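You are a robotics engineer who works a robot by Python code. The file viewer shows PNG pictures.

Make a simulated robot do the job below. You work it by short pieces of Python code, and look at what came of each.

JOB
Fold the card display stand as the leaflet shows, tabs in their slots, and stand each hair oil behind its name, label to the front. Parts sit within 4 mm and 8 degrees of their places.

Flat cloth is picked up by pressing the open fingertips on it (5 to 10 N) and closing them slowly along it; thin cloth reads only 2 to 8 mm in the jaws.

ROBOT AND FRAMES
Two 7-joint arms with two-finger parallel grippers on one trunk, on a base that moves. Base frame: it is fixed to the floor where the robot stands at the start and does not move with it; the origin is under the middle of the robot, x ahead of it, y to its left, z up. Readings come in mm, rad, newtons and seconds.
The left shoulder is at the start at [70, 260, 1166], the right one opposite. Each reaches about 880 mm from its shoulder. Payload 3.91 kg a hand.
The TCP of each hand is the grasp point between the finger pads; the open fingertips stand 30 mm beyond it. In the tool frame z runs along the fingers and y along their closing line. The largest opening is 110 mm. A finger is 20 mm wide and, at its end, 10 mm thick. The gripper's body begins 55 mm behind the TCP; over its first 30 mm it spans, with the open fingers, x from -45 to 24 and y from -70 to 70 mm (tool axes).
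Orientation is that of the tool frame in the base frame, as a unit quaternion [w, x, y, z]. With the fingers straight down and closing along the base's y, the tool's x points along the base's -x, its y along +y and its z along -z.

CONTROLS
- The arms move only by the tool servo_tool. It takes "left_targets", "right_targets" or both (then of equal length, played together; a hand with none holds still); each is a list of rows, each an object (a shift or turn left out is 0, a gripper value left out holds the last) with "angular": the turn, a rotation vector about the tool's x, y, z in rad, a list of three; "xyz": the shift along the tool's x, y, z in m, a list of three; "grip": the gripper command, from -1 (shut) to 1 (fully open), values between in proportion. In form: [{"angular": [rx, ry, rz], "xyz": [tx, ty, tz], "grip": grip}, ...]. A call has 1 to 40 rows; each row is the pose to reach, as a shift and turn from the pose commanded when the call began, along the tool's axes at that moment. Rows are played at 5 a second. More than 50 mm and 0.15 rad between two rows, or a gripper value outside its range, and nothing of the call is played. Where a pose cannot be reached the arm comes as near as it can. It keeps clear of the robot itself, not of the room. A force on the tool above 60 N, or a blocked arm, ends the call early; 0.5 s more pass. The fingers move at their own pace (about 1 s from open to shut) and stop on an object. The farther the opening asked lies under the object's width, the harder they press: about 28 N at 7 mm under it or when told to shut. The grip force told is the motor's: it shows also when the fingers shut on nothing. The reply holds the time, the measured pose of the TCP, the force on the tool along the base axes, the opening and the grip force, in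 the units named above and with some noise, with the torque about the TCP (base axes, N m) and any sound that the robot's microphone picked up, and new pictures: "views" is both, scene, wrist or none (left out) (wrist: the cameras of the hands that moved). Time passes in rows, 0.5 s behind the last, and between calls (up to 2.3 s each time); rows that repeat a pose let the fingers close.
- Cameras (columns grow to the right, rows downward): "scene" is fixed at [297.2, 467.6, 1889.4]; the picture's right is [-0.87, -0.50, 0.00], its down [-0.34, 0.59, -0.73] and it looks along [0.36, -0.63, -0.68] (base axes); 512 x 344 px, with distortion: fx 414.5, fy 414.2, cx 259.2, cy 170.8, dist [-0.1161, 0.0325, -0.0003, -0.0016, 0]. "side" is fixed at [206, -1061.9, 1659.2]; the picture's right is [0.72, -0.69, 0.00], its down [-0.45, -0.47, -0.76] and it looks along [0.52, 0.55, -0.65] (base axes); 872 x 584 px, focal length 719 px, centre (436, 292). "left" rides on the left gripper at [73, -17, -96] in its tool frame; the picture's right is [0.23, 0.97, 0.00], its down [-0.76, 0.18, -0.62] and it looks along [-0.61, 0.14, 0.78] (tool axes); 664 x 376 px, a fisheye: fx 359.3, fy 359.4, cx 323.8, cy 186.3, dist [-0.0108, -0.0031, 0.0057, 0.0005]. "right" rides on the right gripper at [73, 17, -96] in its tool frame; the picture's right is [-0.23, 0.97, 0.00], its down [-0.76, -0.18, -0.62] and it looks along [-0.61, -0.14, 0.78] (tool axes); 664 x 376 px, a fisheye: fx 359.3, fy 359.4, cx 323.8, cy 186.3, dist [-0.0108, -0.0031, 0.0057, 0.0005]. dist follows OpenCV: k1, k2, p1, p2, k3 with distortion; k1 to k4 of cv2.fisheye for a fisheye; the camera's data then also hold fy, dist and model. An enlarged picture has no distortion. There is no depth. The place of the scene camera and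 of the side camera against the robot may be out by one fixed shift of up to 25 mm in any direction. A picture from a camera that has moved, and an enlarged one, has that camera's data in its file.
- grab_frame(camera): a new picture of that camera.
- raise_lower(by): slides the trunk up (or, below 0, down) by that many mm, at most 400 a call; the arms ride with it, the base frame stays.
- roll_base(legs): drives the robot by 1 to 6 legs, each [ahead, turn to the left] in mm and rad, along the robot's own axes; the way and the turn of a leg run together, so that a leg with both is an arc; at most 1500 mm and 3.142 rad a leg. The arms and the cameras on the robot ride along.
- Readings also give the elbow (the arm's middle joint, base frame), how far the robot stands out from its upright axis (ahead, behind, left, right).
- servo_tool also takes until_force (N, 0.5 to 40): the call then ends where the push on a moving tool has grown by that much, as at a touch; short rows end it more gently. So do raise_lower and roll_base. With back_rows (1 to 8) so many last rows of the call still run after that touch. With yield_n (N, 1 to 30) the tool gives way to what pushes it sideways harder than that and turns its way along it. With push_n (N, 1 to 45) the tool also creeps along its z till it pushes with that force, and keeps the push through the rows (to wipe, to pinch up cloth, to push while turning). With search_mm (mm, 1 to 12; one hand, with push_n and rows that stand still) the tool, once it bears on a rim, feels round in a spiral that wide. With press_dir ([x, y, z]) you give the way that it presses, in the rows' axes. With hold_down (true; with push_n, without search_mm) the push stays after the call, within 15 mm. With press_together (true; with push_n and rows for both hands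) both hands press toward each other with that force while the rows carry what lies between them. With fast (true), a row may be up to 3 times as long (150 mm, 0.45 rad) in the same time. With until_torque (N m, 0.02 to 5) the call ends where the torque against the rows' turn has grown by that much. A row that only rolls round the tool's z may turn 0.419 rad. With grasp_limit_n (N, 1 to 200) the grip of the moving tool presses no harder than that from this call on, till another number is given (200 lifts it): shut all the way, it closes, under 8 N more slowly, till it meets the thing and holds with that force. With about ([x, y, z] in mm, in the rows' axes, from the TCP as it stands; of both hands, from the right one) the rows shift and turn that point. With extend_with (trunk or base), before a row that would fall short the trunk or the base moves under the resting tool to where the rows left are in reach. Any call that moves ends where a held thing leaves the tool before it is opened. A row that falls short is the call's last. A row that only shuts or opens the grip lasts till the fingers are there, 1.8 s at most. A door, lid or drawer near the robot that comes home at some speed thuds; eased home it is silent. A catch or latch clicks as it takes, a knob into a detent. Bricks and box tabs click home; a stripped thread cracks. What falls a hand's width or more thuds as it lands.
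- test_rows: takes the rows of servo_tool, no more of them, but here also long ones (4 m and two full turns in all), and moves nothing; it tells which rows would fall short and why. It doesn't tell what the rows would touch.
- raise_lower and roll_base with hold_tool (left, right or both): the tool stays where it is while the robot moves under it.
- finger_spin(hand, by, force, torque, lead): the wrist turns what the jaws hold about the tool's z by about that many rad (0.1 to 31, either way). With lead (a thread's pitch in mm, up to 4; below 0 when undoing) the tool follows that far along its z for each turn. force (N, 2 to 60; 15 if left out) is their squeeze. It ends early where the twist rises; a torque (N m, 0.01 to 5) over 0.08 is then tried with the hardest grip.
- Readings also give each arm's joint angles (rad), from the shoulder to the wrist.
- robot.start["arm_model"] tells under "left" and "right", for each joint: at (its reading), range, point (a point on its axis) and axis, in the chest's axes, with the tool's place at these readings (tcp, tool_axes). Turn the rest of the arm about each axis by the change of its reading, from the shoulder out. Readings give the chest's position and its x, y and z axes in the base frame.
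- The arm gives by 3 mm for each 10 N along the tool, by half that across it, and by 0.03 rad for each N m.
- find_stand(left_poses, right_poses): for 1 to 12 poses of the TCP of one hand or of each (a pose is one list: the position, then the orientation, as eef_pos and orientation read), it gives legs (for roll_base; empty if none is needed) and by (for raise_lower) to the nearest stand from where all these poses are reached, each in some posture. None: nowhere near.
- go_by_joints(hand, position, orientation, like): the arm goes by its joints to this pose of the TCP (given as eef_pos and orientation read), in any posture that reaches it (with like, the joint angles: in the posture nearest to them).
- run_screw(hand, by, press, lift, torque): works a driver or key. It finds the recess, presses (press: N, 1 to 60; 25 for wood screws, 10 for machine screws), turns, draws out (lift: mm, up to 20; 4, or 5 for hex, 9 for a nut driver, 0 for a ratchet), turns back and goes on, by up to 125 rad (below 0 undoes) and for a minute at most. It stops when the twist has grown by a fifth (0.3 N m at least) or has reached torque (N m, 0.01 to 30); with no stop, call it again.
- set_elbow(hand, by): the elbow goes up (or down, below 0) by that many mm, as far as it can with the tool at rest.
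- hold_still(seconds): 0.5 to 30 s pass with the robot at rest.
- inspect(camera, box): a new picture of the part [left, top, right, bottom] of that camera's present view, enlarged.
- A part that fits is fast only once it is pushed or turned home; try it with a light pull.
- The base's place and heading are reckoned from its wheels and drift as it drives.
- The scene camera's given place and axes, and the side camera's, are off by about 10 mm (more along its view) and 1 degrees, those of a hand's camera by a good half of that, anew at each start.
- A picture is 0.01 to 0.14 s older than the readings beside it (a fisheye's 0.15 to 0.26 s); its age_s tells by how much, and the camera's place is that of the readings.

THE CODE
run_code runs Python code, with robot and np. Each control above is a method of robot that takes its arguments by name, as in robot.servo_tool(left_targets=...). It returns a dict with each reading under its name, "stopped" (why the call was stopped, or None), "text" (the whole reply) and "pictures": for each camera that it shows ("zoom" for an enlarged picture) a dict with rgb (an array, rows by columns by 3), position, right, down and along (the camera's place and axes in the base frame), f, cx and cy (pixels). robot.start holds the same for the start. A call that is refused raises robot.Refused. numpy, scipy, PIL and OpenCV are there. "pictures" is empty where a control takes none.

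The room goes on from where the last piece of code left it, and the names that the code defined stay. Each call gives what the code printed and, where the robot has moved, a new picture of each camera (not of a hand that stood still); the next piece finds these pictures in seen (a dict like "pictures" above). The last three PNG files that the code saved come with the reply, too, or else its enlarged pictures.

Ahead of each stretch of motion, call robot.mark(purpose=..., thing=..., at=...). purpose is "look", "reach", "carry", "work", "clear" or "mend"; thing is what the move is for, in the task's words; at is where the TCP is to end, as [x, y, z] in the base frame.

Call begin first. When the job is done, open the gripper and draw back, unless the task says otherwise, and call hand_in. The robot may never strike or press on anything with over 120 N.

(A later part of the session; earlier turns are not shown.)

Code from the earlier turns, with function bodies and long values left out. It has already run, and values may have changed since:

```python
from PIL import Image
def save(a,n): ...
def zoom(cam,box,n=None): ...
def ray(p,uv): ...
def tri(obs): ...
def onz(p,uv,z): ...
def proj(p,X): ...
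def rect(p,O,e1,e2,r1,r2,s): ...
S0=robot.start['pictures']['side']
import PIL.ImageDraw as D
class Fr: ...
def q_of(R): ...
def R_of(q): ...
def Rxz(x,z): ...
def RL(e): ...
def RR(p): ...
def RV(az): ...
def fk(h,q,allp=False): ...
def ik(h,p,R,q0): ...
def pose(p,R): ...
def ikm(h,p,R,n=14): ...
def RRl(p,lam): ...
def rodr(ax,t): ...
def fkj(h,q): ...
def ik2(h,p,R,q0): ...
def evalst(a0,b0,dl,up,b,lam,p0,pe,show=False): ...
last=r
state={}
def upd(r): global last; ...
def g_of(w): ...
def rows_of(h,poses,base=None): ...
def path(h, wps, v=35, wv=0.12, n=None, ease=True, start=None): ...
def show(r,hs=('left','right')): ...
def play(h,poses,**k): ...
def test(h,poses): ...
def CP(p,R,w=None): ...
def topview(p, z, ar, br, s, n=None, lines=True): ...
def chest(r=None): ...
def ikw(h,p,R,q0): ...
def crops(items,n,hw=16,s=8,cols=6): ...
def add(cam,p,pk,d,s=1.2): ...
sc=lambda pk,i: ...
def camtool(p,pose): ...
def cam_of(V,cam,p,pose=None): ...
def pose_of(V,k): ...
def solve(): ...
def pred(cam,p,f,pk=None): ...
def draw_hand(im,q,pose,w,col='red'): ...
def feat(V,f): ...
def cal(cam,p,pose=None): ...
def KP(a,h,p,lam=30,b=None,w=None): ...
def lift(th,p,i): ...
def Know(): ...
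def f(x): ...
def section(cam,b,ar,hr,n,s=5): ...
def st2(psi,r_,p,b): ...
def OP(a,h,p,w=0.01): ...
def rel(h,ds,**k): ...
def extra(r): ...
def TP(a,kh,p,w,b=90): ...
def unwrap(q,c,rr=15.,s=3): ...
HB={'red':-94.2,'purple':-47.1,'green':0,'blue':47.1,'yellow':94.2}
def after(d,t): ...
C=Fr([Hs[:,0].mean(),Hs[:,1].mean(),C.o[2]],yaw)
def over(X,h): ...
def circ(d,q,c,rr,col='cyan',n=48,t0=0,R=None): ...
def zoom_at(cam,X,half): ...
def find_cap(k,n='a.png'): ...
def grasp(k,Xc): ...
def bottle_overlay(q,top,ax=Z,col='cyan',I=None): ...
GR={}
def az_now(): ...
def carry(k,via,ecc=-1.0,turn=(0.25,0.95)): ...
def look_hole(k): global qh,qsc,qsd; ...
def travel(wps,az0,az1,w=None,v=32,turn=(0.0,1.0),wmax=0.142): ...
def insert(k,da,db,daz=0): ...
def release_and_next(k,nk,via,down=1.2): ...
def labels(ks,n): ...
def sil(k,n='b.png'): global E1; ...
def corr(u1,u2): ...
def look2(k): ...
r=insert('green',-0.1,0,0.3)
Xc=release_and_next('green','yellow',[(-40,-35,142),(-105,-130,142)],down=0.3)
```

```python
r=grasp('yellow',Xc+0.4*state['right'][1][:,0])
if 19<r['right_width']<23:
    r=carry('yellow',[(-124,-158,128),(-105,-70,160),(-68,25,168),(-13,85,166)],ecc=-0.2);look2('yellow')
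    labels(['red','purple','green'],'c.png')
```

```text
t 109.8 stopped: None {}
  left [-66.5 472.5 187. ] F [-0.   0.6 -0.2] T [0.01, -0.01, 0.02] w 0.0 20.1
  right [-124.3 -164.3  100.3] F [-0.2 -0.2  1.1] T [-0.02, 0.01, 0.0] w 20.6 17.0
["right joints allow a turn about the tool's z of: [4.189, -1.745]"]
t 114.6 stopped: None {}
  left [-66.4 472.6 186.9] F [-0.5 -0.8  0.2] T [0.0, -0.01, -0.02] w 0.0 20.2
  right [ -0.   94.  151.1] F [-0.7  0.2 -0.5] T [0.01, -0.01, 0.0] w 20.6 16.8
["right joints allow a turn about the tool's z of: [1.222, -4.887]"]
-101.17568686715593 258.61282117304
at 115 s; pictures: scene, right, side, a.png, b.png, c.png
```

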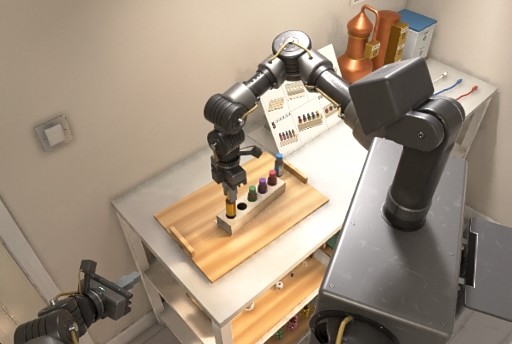

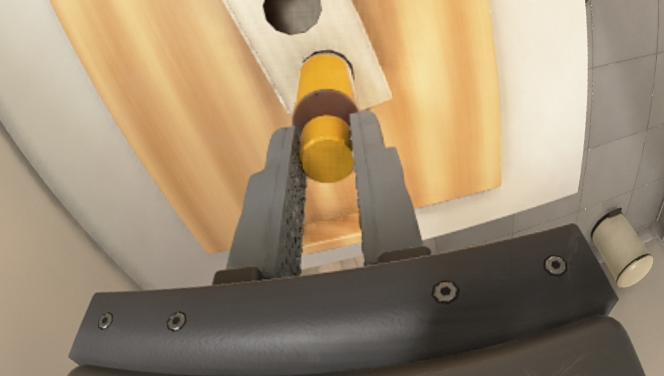

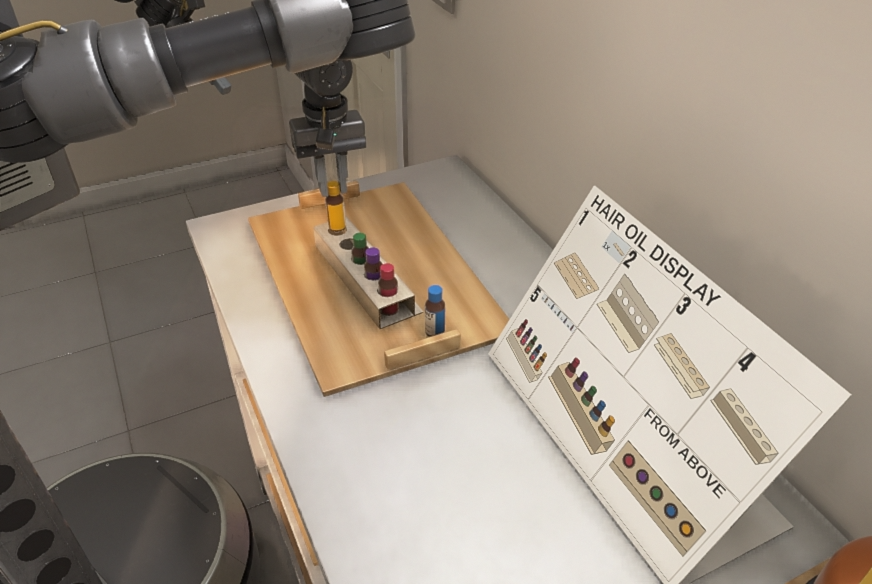

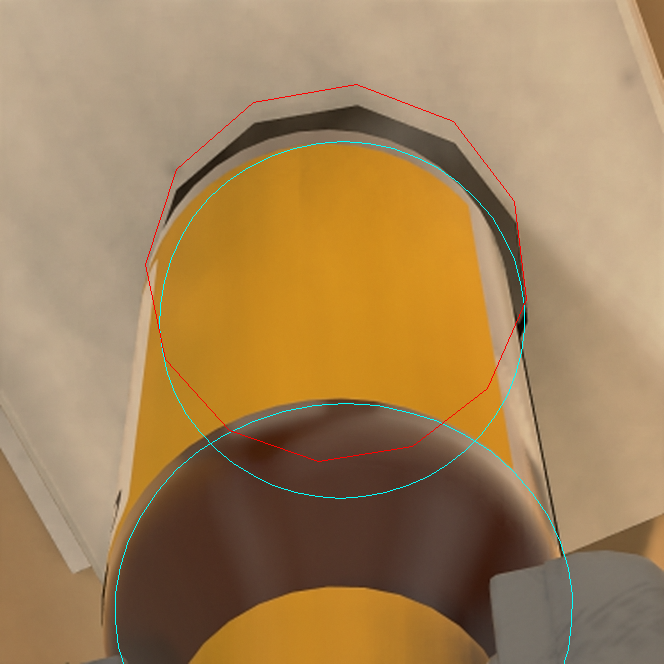

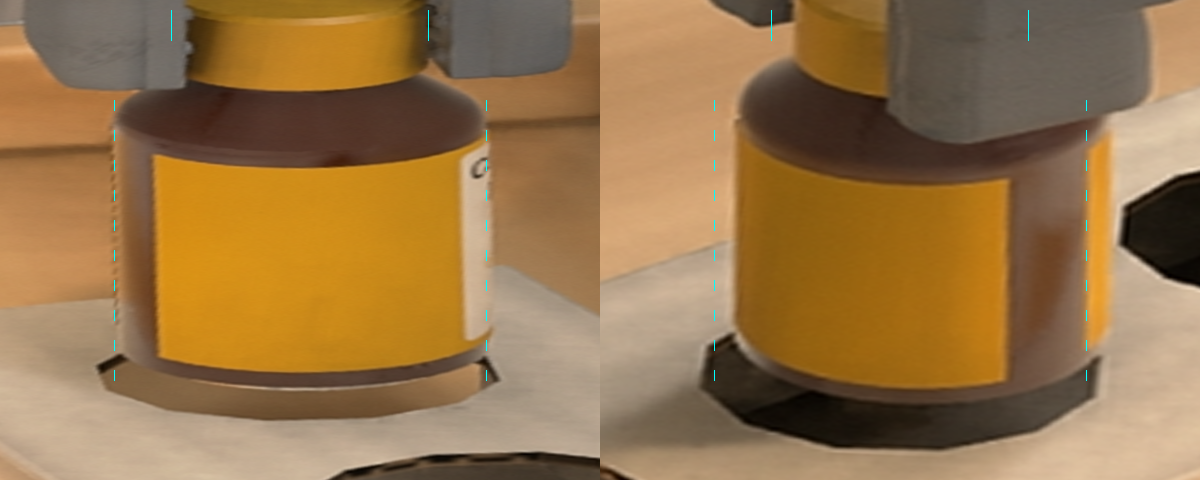

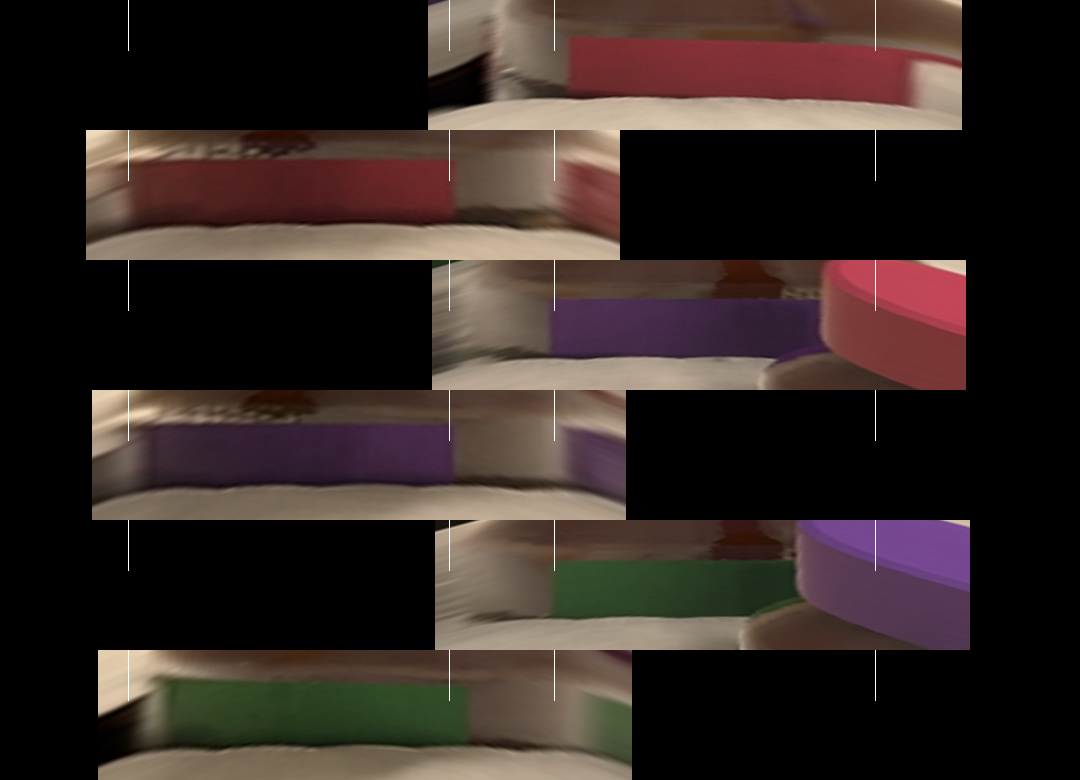

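```python
c=corr(0.4,1.85);print(c)
GR['yellow']-=0.8
r=insert('yellow',c[0]-0.3,c[1],-0.7)
```

```text
[0.4 2.1]
t 117.3 stopped: None {}
  left [-66.4 472.6 187.1] F [-0.5 -0.5 -0.6] T [-0.02, 0.0, 0.03] w 0.0 20.0
  right [  0.3  94.5 103.9] F [1.2 0.2 2.1] T [0.06, -0.03, 0.03] w 20.6 16.3
["right joints allow a turn about the tool's z of: [1.222, -4.887]"]
goal h 102.54964645614979
at 117 s; pictures: scene, right, side, a.png
```

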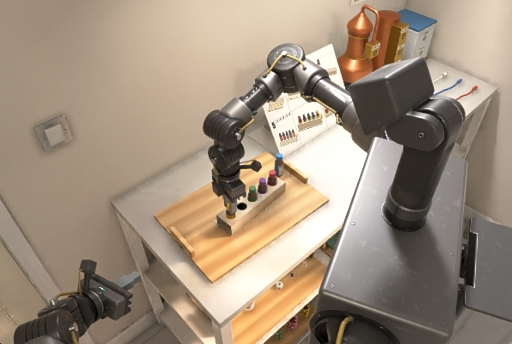

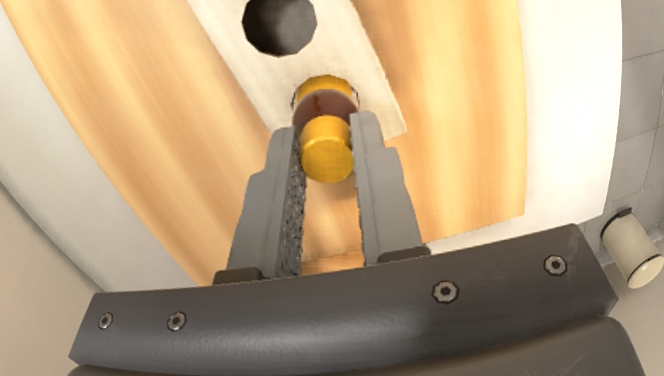

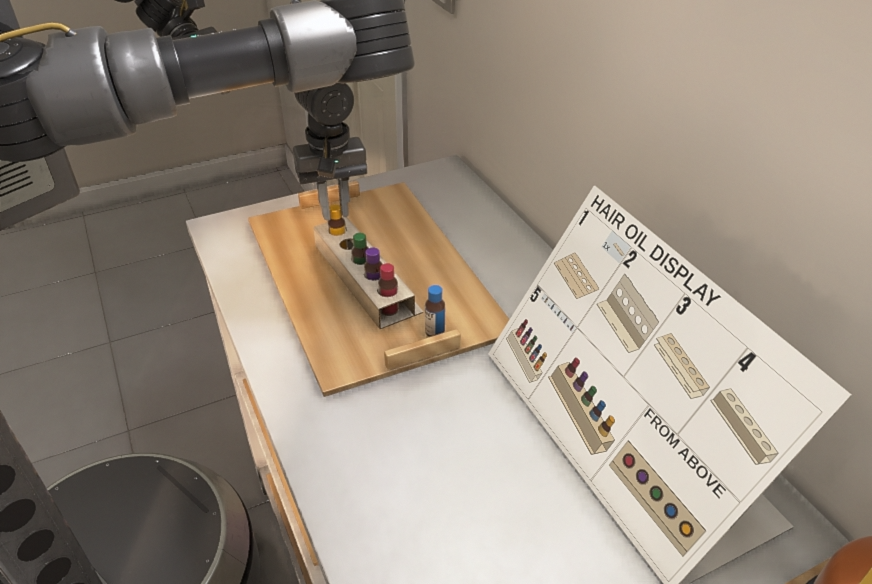

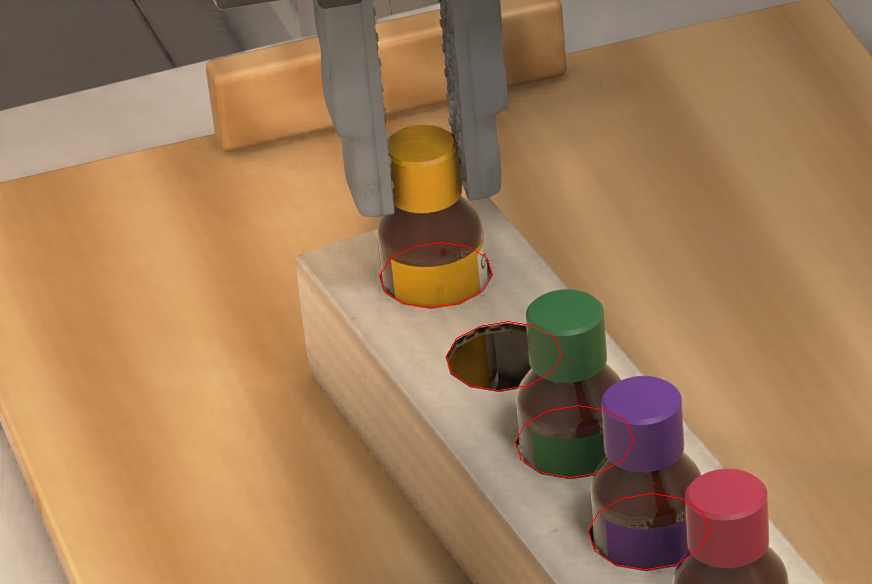

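```python
Xc=release_and_next('yellow','blue',[(15,45,146),(36,-120,144)],down=0.0)
print(last['right_joint angles'])
```

```text
t 119.4 stopped: None {}
  left [-66.6 472.7 186.9] F [-0.2  0.5  0.2] T [-0.02, 0.01, 0.0] w 0.0 20.9
  right [ -0.7  94.8 135.1] F [-0.7 -0.9  0.3] T [-0.02, -0.03, -0.02] w 35.7 0.1
["right joints allow a turn about the tool's z of: [1.222, -4.887]"]
t 122.0 stopped: None {}
  left [-66.4 472.5 187. ] F [-0.1 -0.3  0.3] T [-0.01, -0.01, -0.03] w 0.0 20.6
  right [  41.5 -173.9  130.1] F [-0.3  0.3 -0.3] T [0.02, 0.02, 0.01] w 39.6 0.1
["right joints allow a turn about the tool's z of: [1.92, -4.014]"]
cap blue [  40.9 -172.8   85.1] shift 0.4 1.2 score 65.0
[1.869, 1.194, -2.169, 1.754, -1.234, 0.051, 1.073]
at 122 s; pictures: scene, right, side, a.png
```

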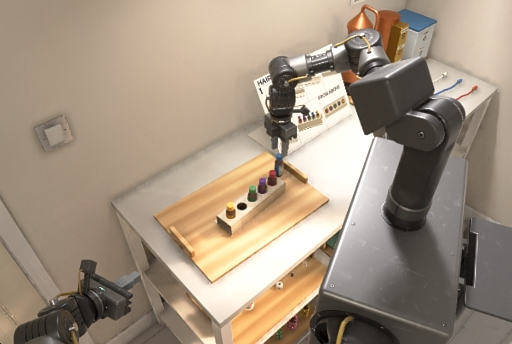

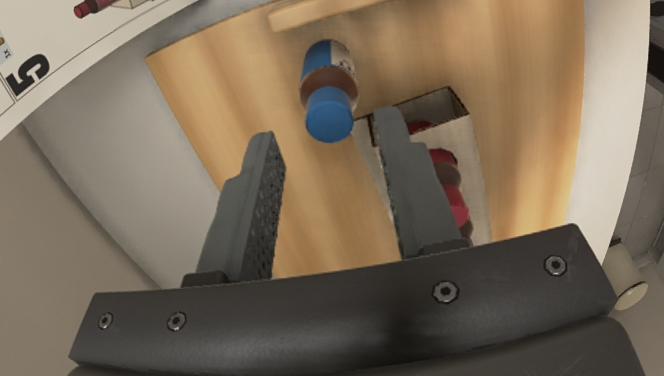

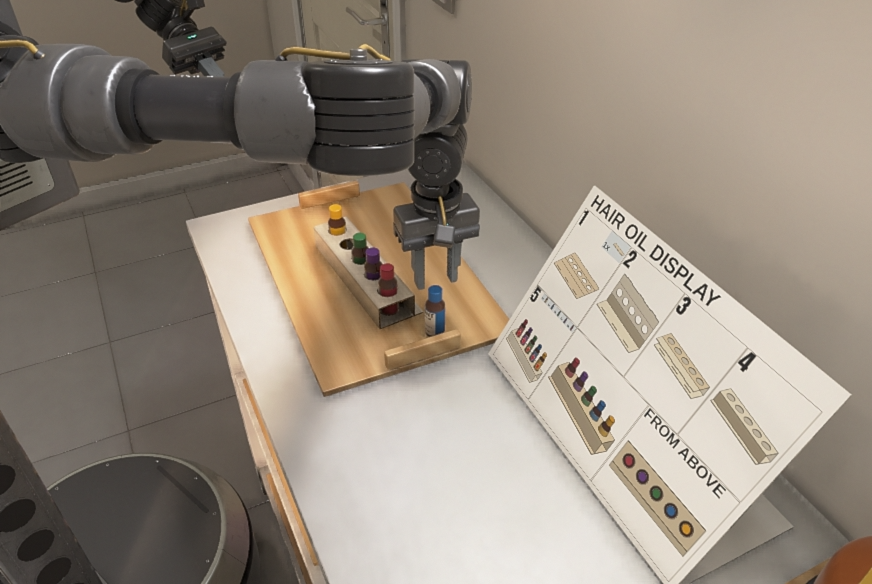

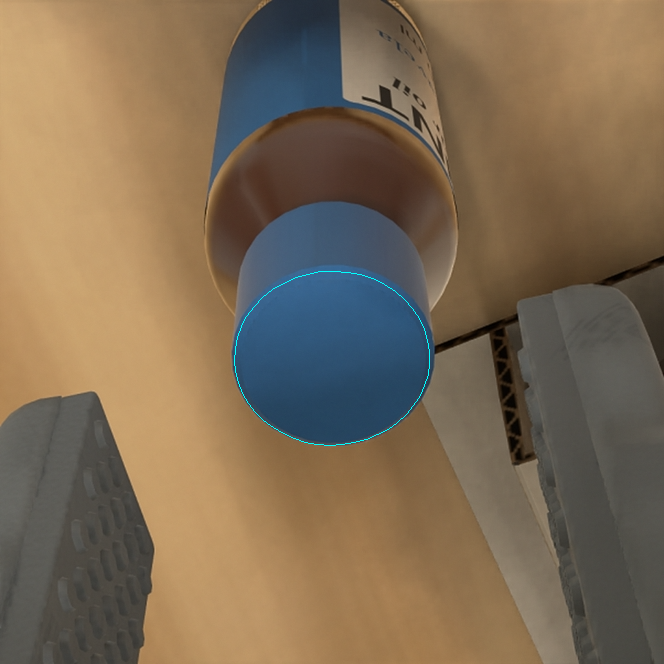

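```python
r=grasp('blue',Xc+0.6*state['right'][1][:,0])
if 19<r['right_width']<23:
    r=carry('blue',[(43,-172,132),(55,-150,165),(63,-60,168),(56,22,168),(25,45,165)],ecc=-0.2);look2('blue')
```

```text
t 124.5 stopped: None {}
  left [-66.5 472.5 187. ] F [-0.1 -0.1 -0.2] T [0.0, 0.02, 0.04] w 0.0 20.4
  right [  42.1 -173.3   98.8] F [ 0.7 -0.7 -0.4] T [-0.01, 0.03, 0.01] w 20.6 18.2
["right joints allow a turn about the tool's z of: [1.92, -4.014]"]
t 130.0 stopped: None {}
  left [-66.4 472.6 187. ] F [-0.5 -0.1 -1.4] T [0.01, 0.01, -0.01] w 0.0 20.3
  right [ -0.6  49.3 150.4] F [-0.   0.5 -1.1] T [-0.01, -0.05, -0.02] w 20.6 18.4
["right joints allow a turn about the tool's z of: [4.189, -1.745]"]
73.26052188781388 433.37207515961785
at 130 s; pictures: scene, right, side, a.png, b.png
```

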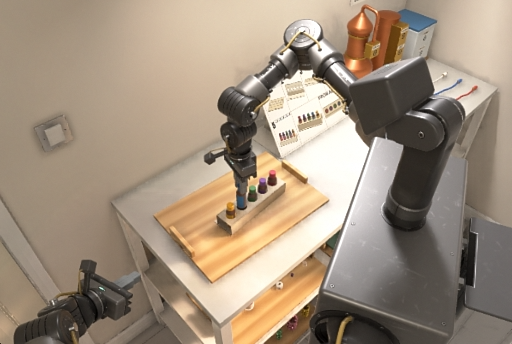

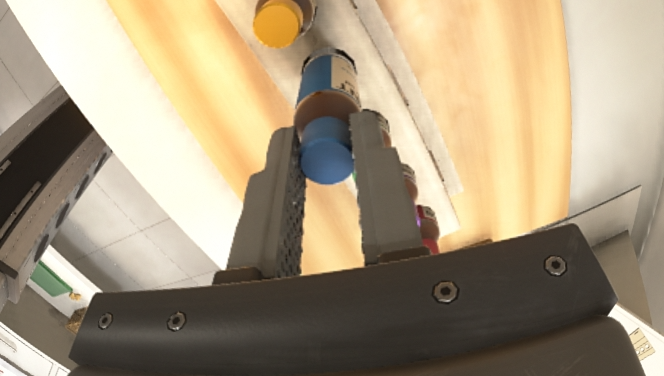

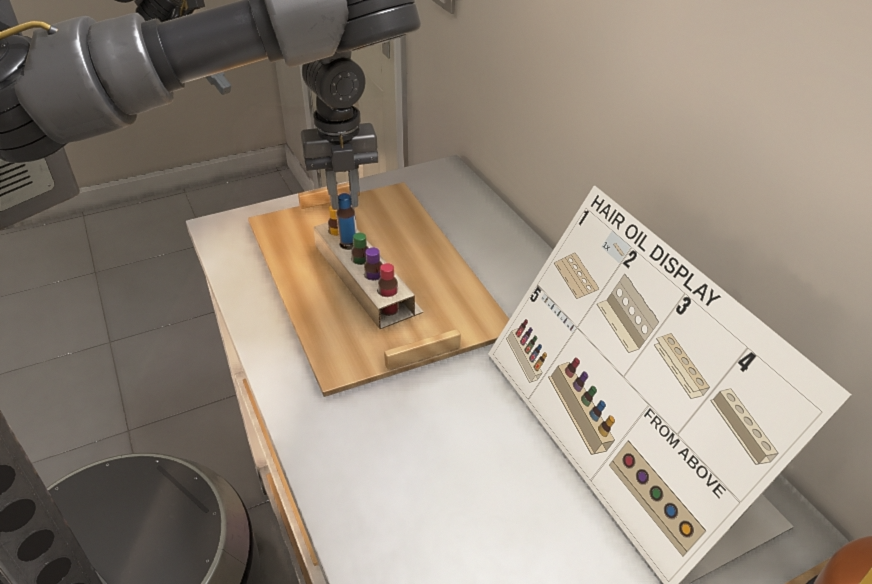

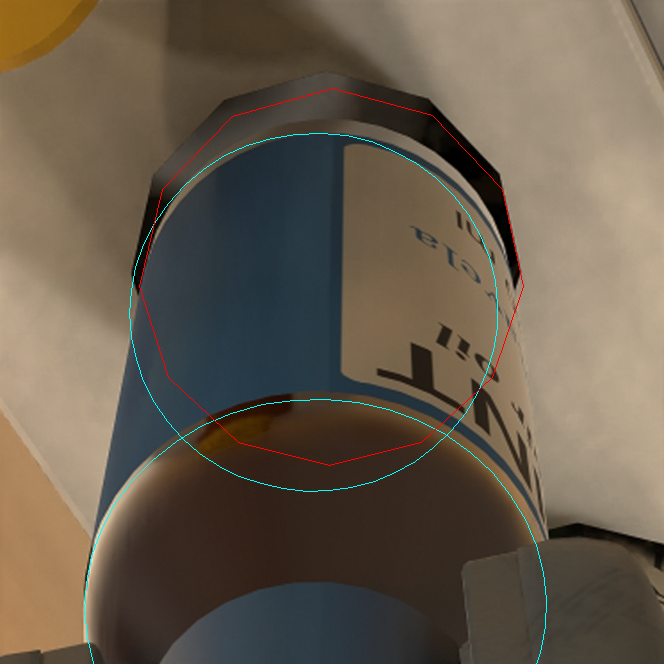

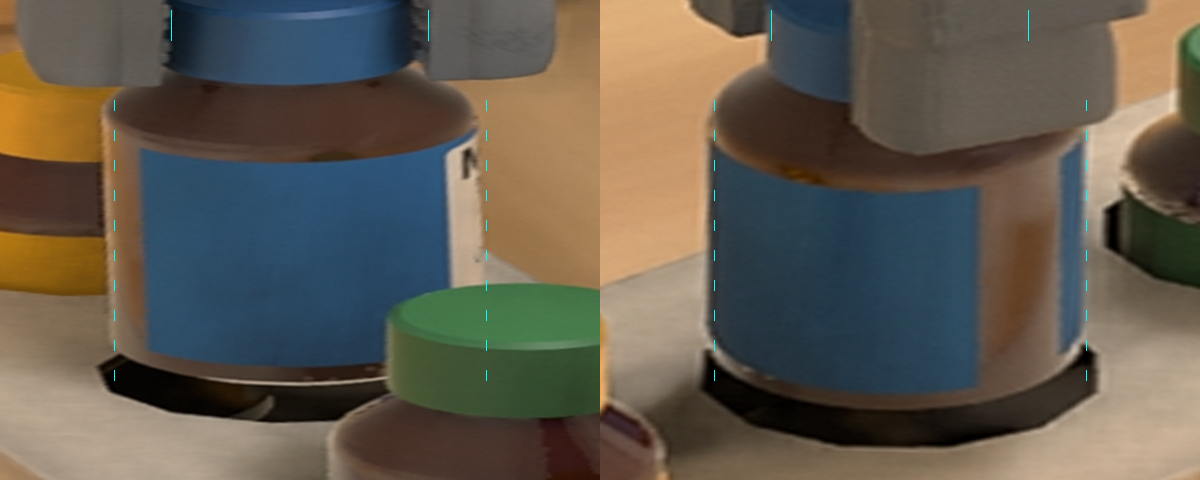

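```python
c=corr(-0.3,-0.45);print(c)
GR['blue']-=0.8
r=insert('blue',c[0]-0.2,c[1]+0.2,2.0)
```

```text
[ 0.1 -0.7]
t 133.2 stopped: stopped in row 8 (right hand): the force on the tool changed by as much as was asked; the commanded pose now lies on the row's line, as far along as the tool got {}
  left [-66.4 472.5 186.9] F [-0.1  0.1  0.1] T [-0.05, 0.04, -0.01] w 0.0 19.8
  right [ -0.2  48.3 102.7] F [0.3 0.4 0.6] T [-0.04, 0.01, 0.03] w 20.6 17.9
["right joints allow a turn about the tool's z of: [4.363, -1.745]", "stopped in row 8 (right hand): the force on the tool changed by as much as was asked; the commanded pose now lies on the row's line, as far along as the tool got"]
goal h 101.04964645614979
at 133 s; pictures: scene, right, side, a.png
```

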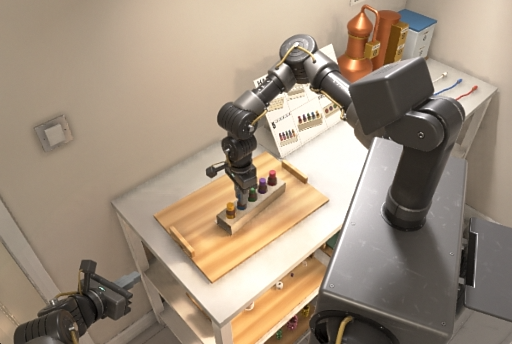

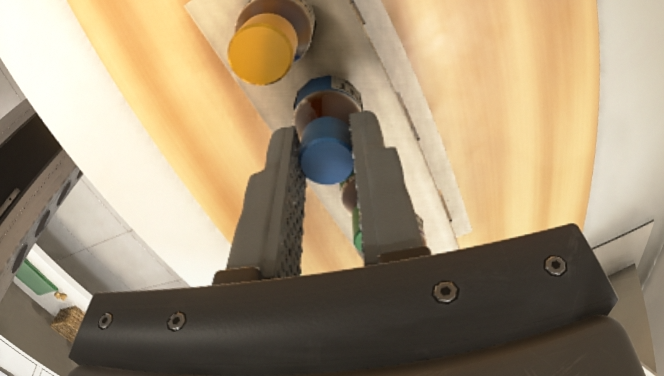

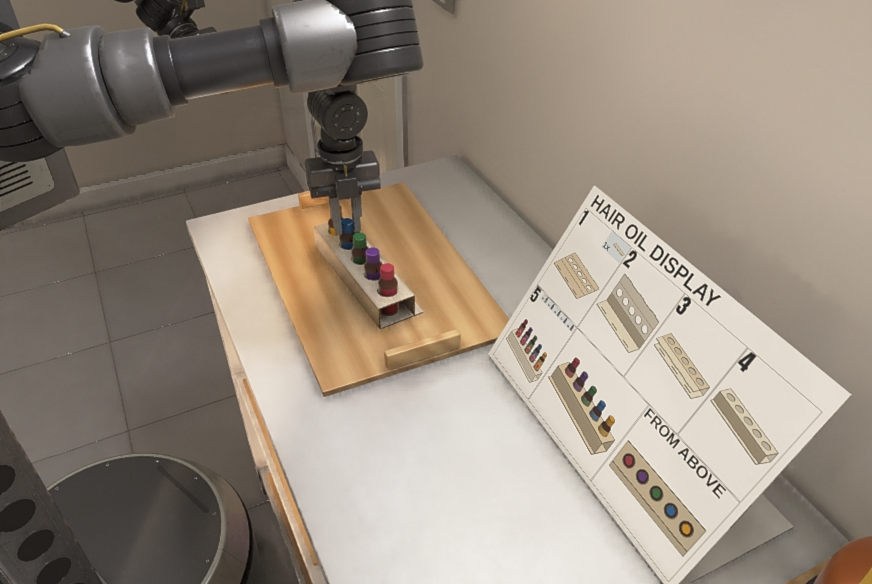

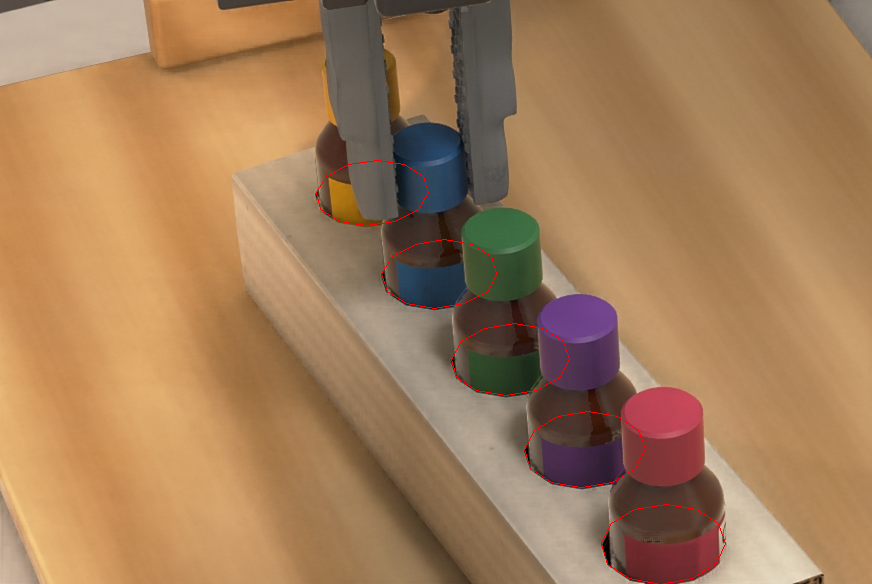

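```python
release_and_next('blue',None,[],down=0.2)
a0=az_now();ps=travel([(-15,50,190),(-70,55,250)],a0,a0,w=110,v=38);ps[0]=ps[0][:2]+(36,)
robot.mark(purpose='clear',thing='card display stand with the hair oils',at=ps[-1][0].tolist())
r=upd(robot.servo_tool(right_targets=rows_of('right',ps),left_targets=[{'grip':1}]*len(ps)));show(r);extra(r)
s5=zoom('side',[275,195,485,335],'a.png');c5=zoom('scene',[200,163,310,238],'b.png')
section('side',-125.5,(-55,65),(-10,60),'c.png',8);
```

```text
t 135.2 stopped: None {}
  left [-66.5 472.5 187. ] F [ 0.5  0.  -0.2] T [0.0, -0.01, 0.02] w 0.0 20.3
  right [  0.1  46.6 133.7] F [ 0.3 -0.5  0. ] T [0.0, -0.01, 0.0] w 35.6 0.0
["right joints allow a turn about the tool's z of: [4.363, -1.745]"]
t 136.9 stopped: None {}
  left [-66.5 472.5 187. ] F [ 0.8 -0.1 -0.1] T [-0.03, 0.02, 0.0] w 109.9 0.1
  right [-71.2  55.3 250.7] F [-0.4 -0.4 -0.1] T [0.01, 0.0, 0.03] w 109.5 0.2
["left joints allow a turn about the tool's z of: [1.222, -5.585]", "right joints allow a turn about the tool's z of: [3.84, -1.92]"]
at 137 s; pictures: scene, right, left, side, a.png, b.png, c.png
```

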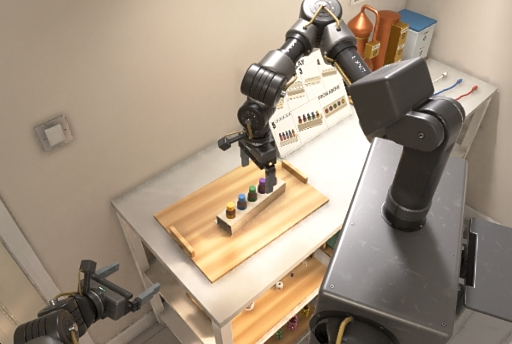

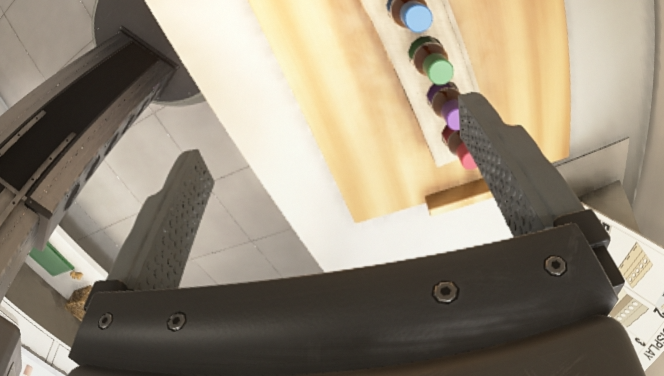

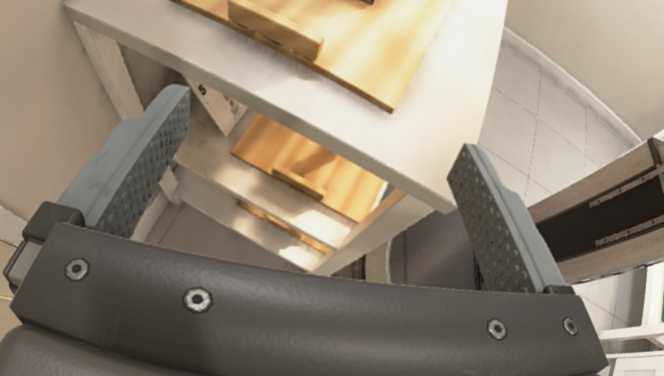

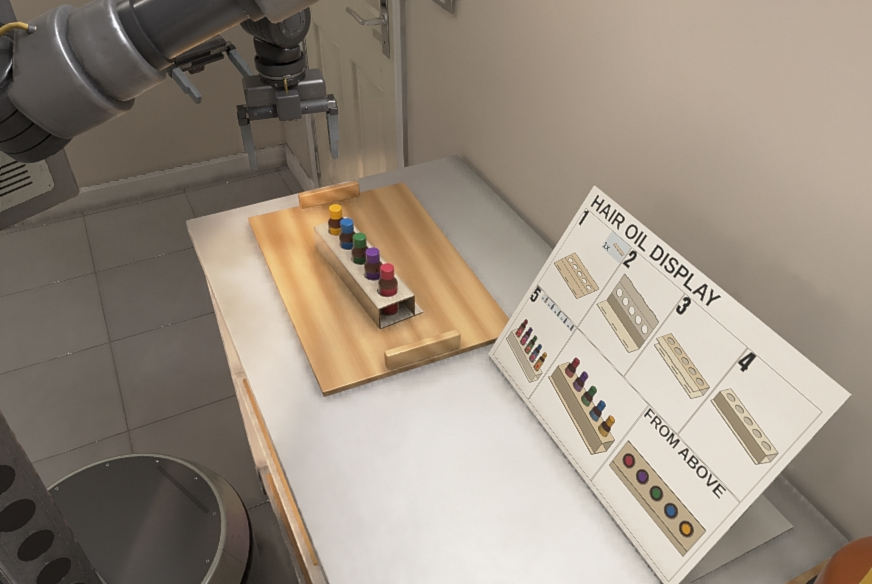

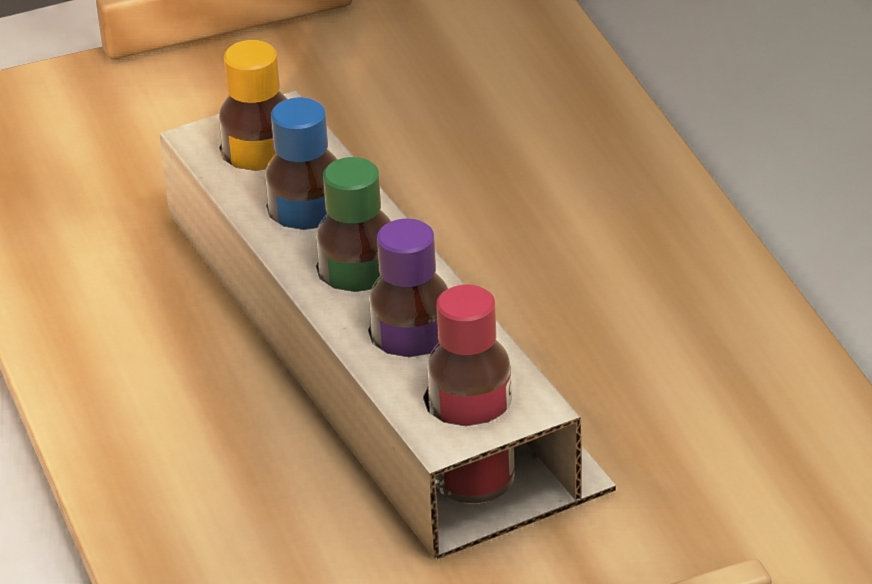

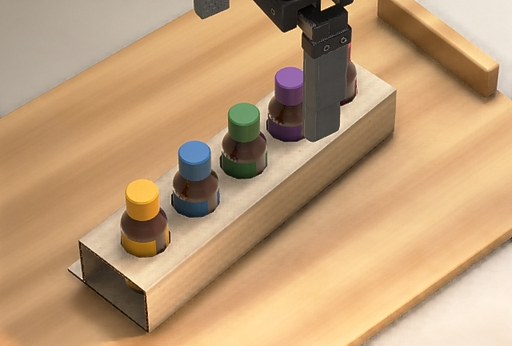

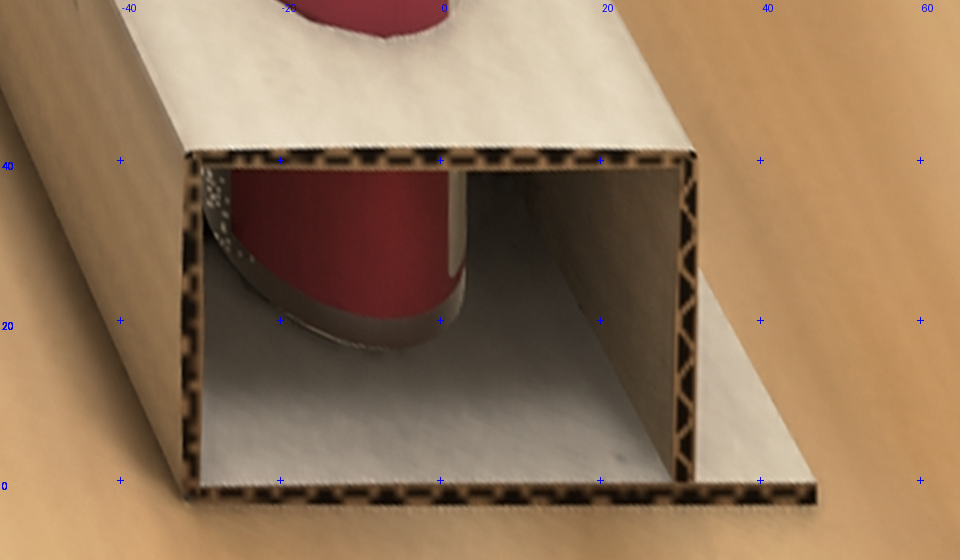

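```python
qs,qc=cal('side',s5),cal('scene',c5);ims=[]
for k,a,b in[('yellow',(250.5,55),(142,192)),('blue',(298.5,113),(194,153)),('green',(351,173.5),(243.5,114.5)),('purple',(405.5,236),(289.5,78)),('red',(465.5,303),None)]:
    X=tri([(qs,a),(qc,b)])[0] if b else onz(qs,a,C.o[2]+88.1);print(k,C.l(X)-[0,HB[k],88.1])
    ims+=[unwrap(zoom_at('side',X-[0,0,38],40),X,15.6,4)[:110],unwrap(zoom_at('scene',X-[0,0,38],18),X,15.6,4)[:110]]
im=Image.fromarray(np.vstack(ims));d=D.Draw(im)
for a in (C.yaw+360-55.5,C.yaw+55.5,C.yaw+180-17.5,C.yaw+180+17.5):
    for j in range(len(ims)): d.line([a*3,j*110,a*3,j*110+50],fill='white')
im.save('a.png')
now=robot.grab_frame(camera='side')['pictures']['side']['rgb']
save(((now.astype(int)+S0['rgb'])//2).astype(np.uint8),'b.png')
```

```text
yellow [-0.   0.1 -0.1]
blue [-0.5 -0.2 -0.2]
green [-0.2 -0.9 -0.2]
purple [ 0.3 -0.4 -0.2]
red [ 0.6 -1.6  0. ]
at 137 s; pictures: a.png, b.png
```

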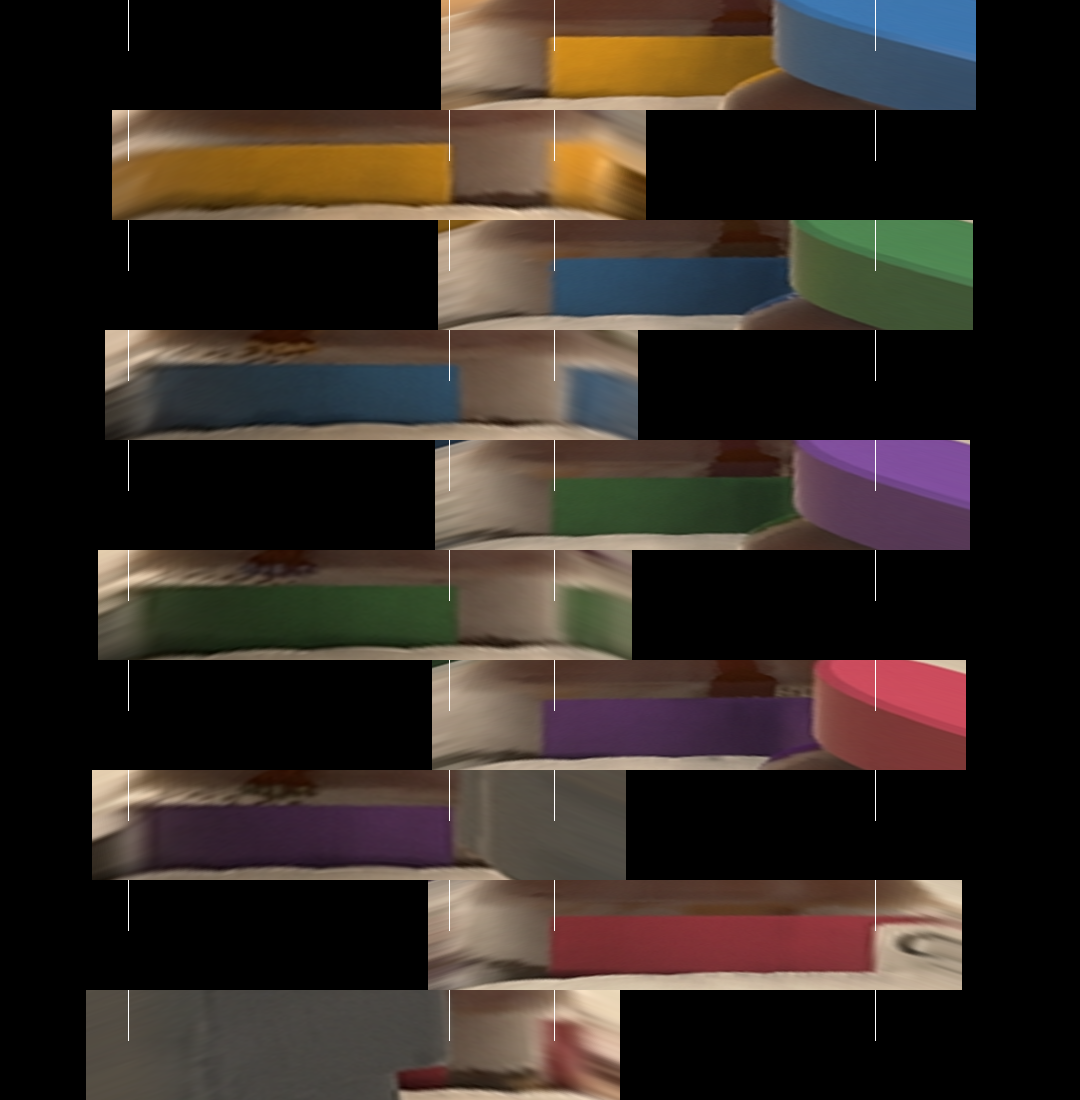

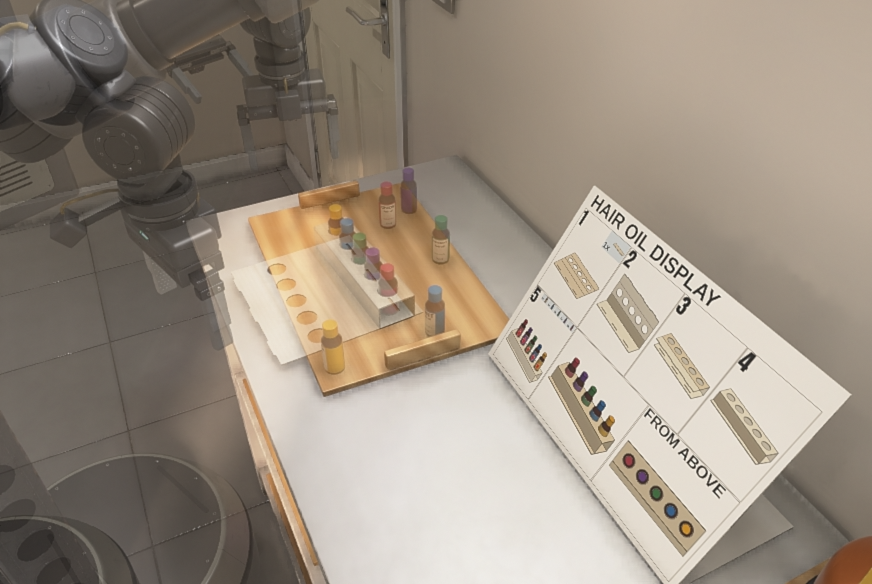

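Request:
hand_in()

```text
Handed in.
```

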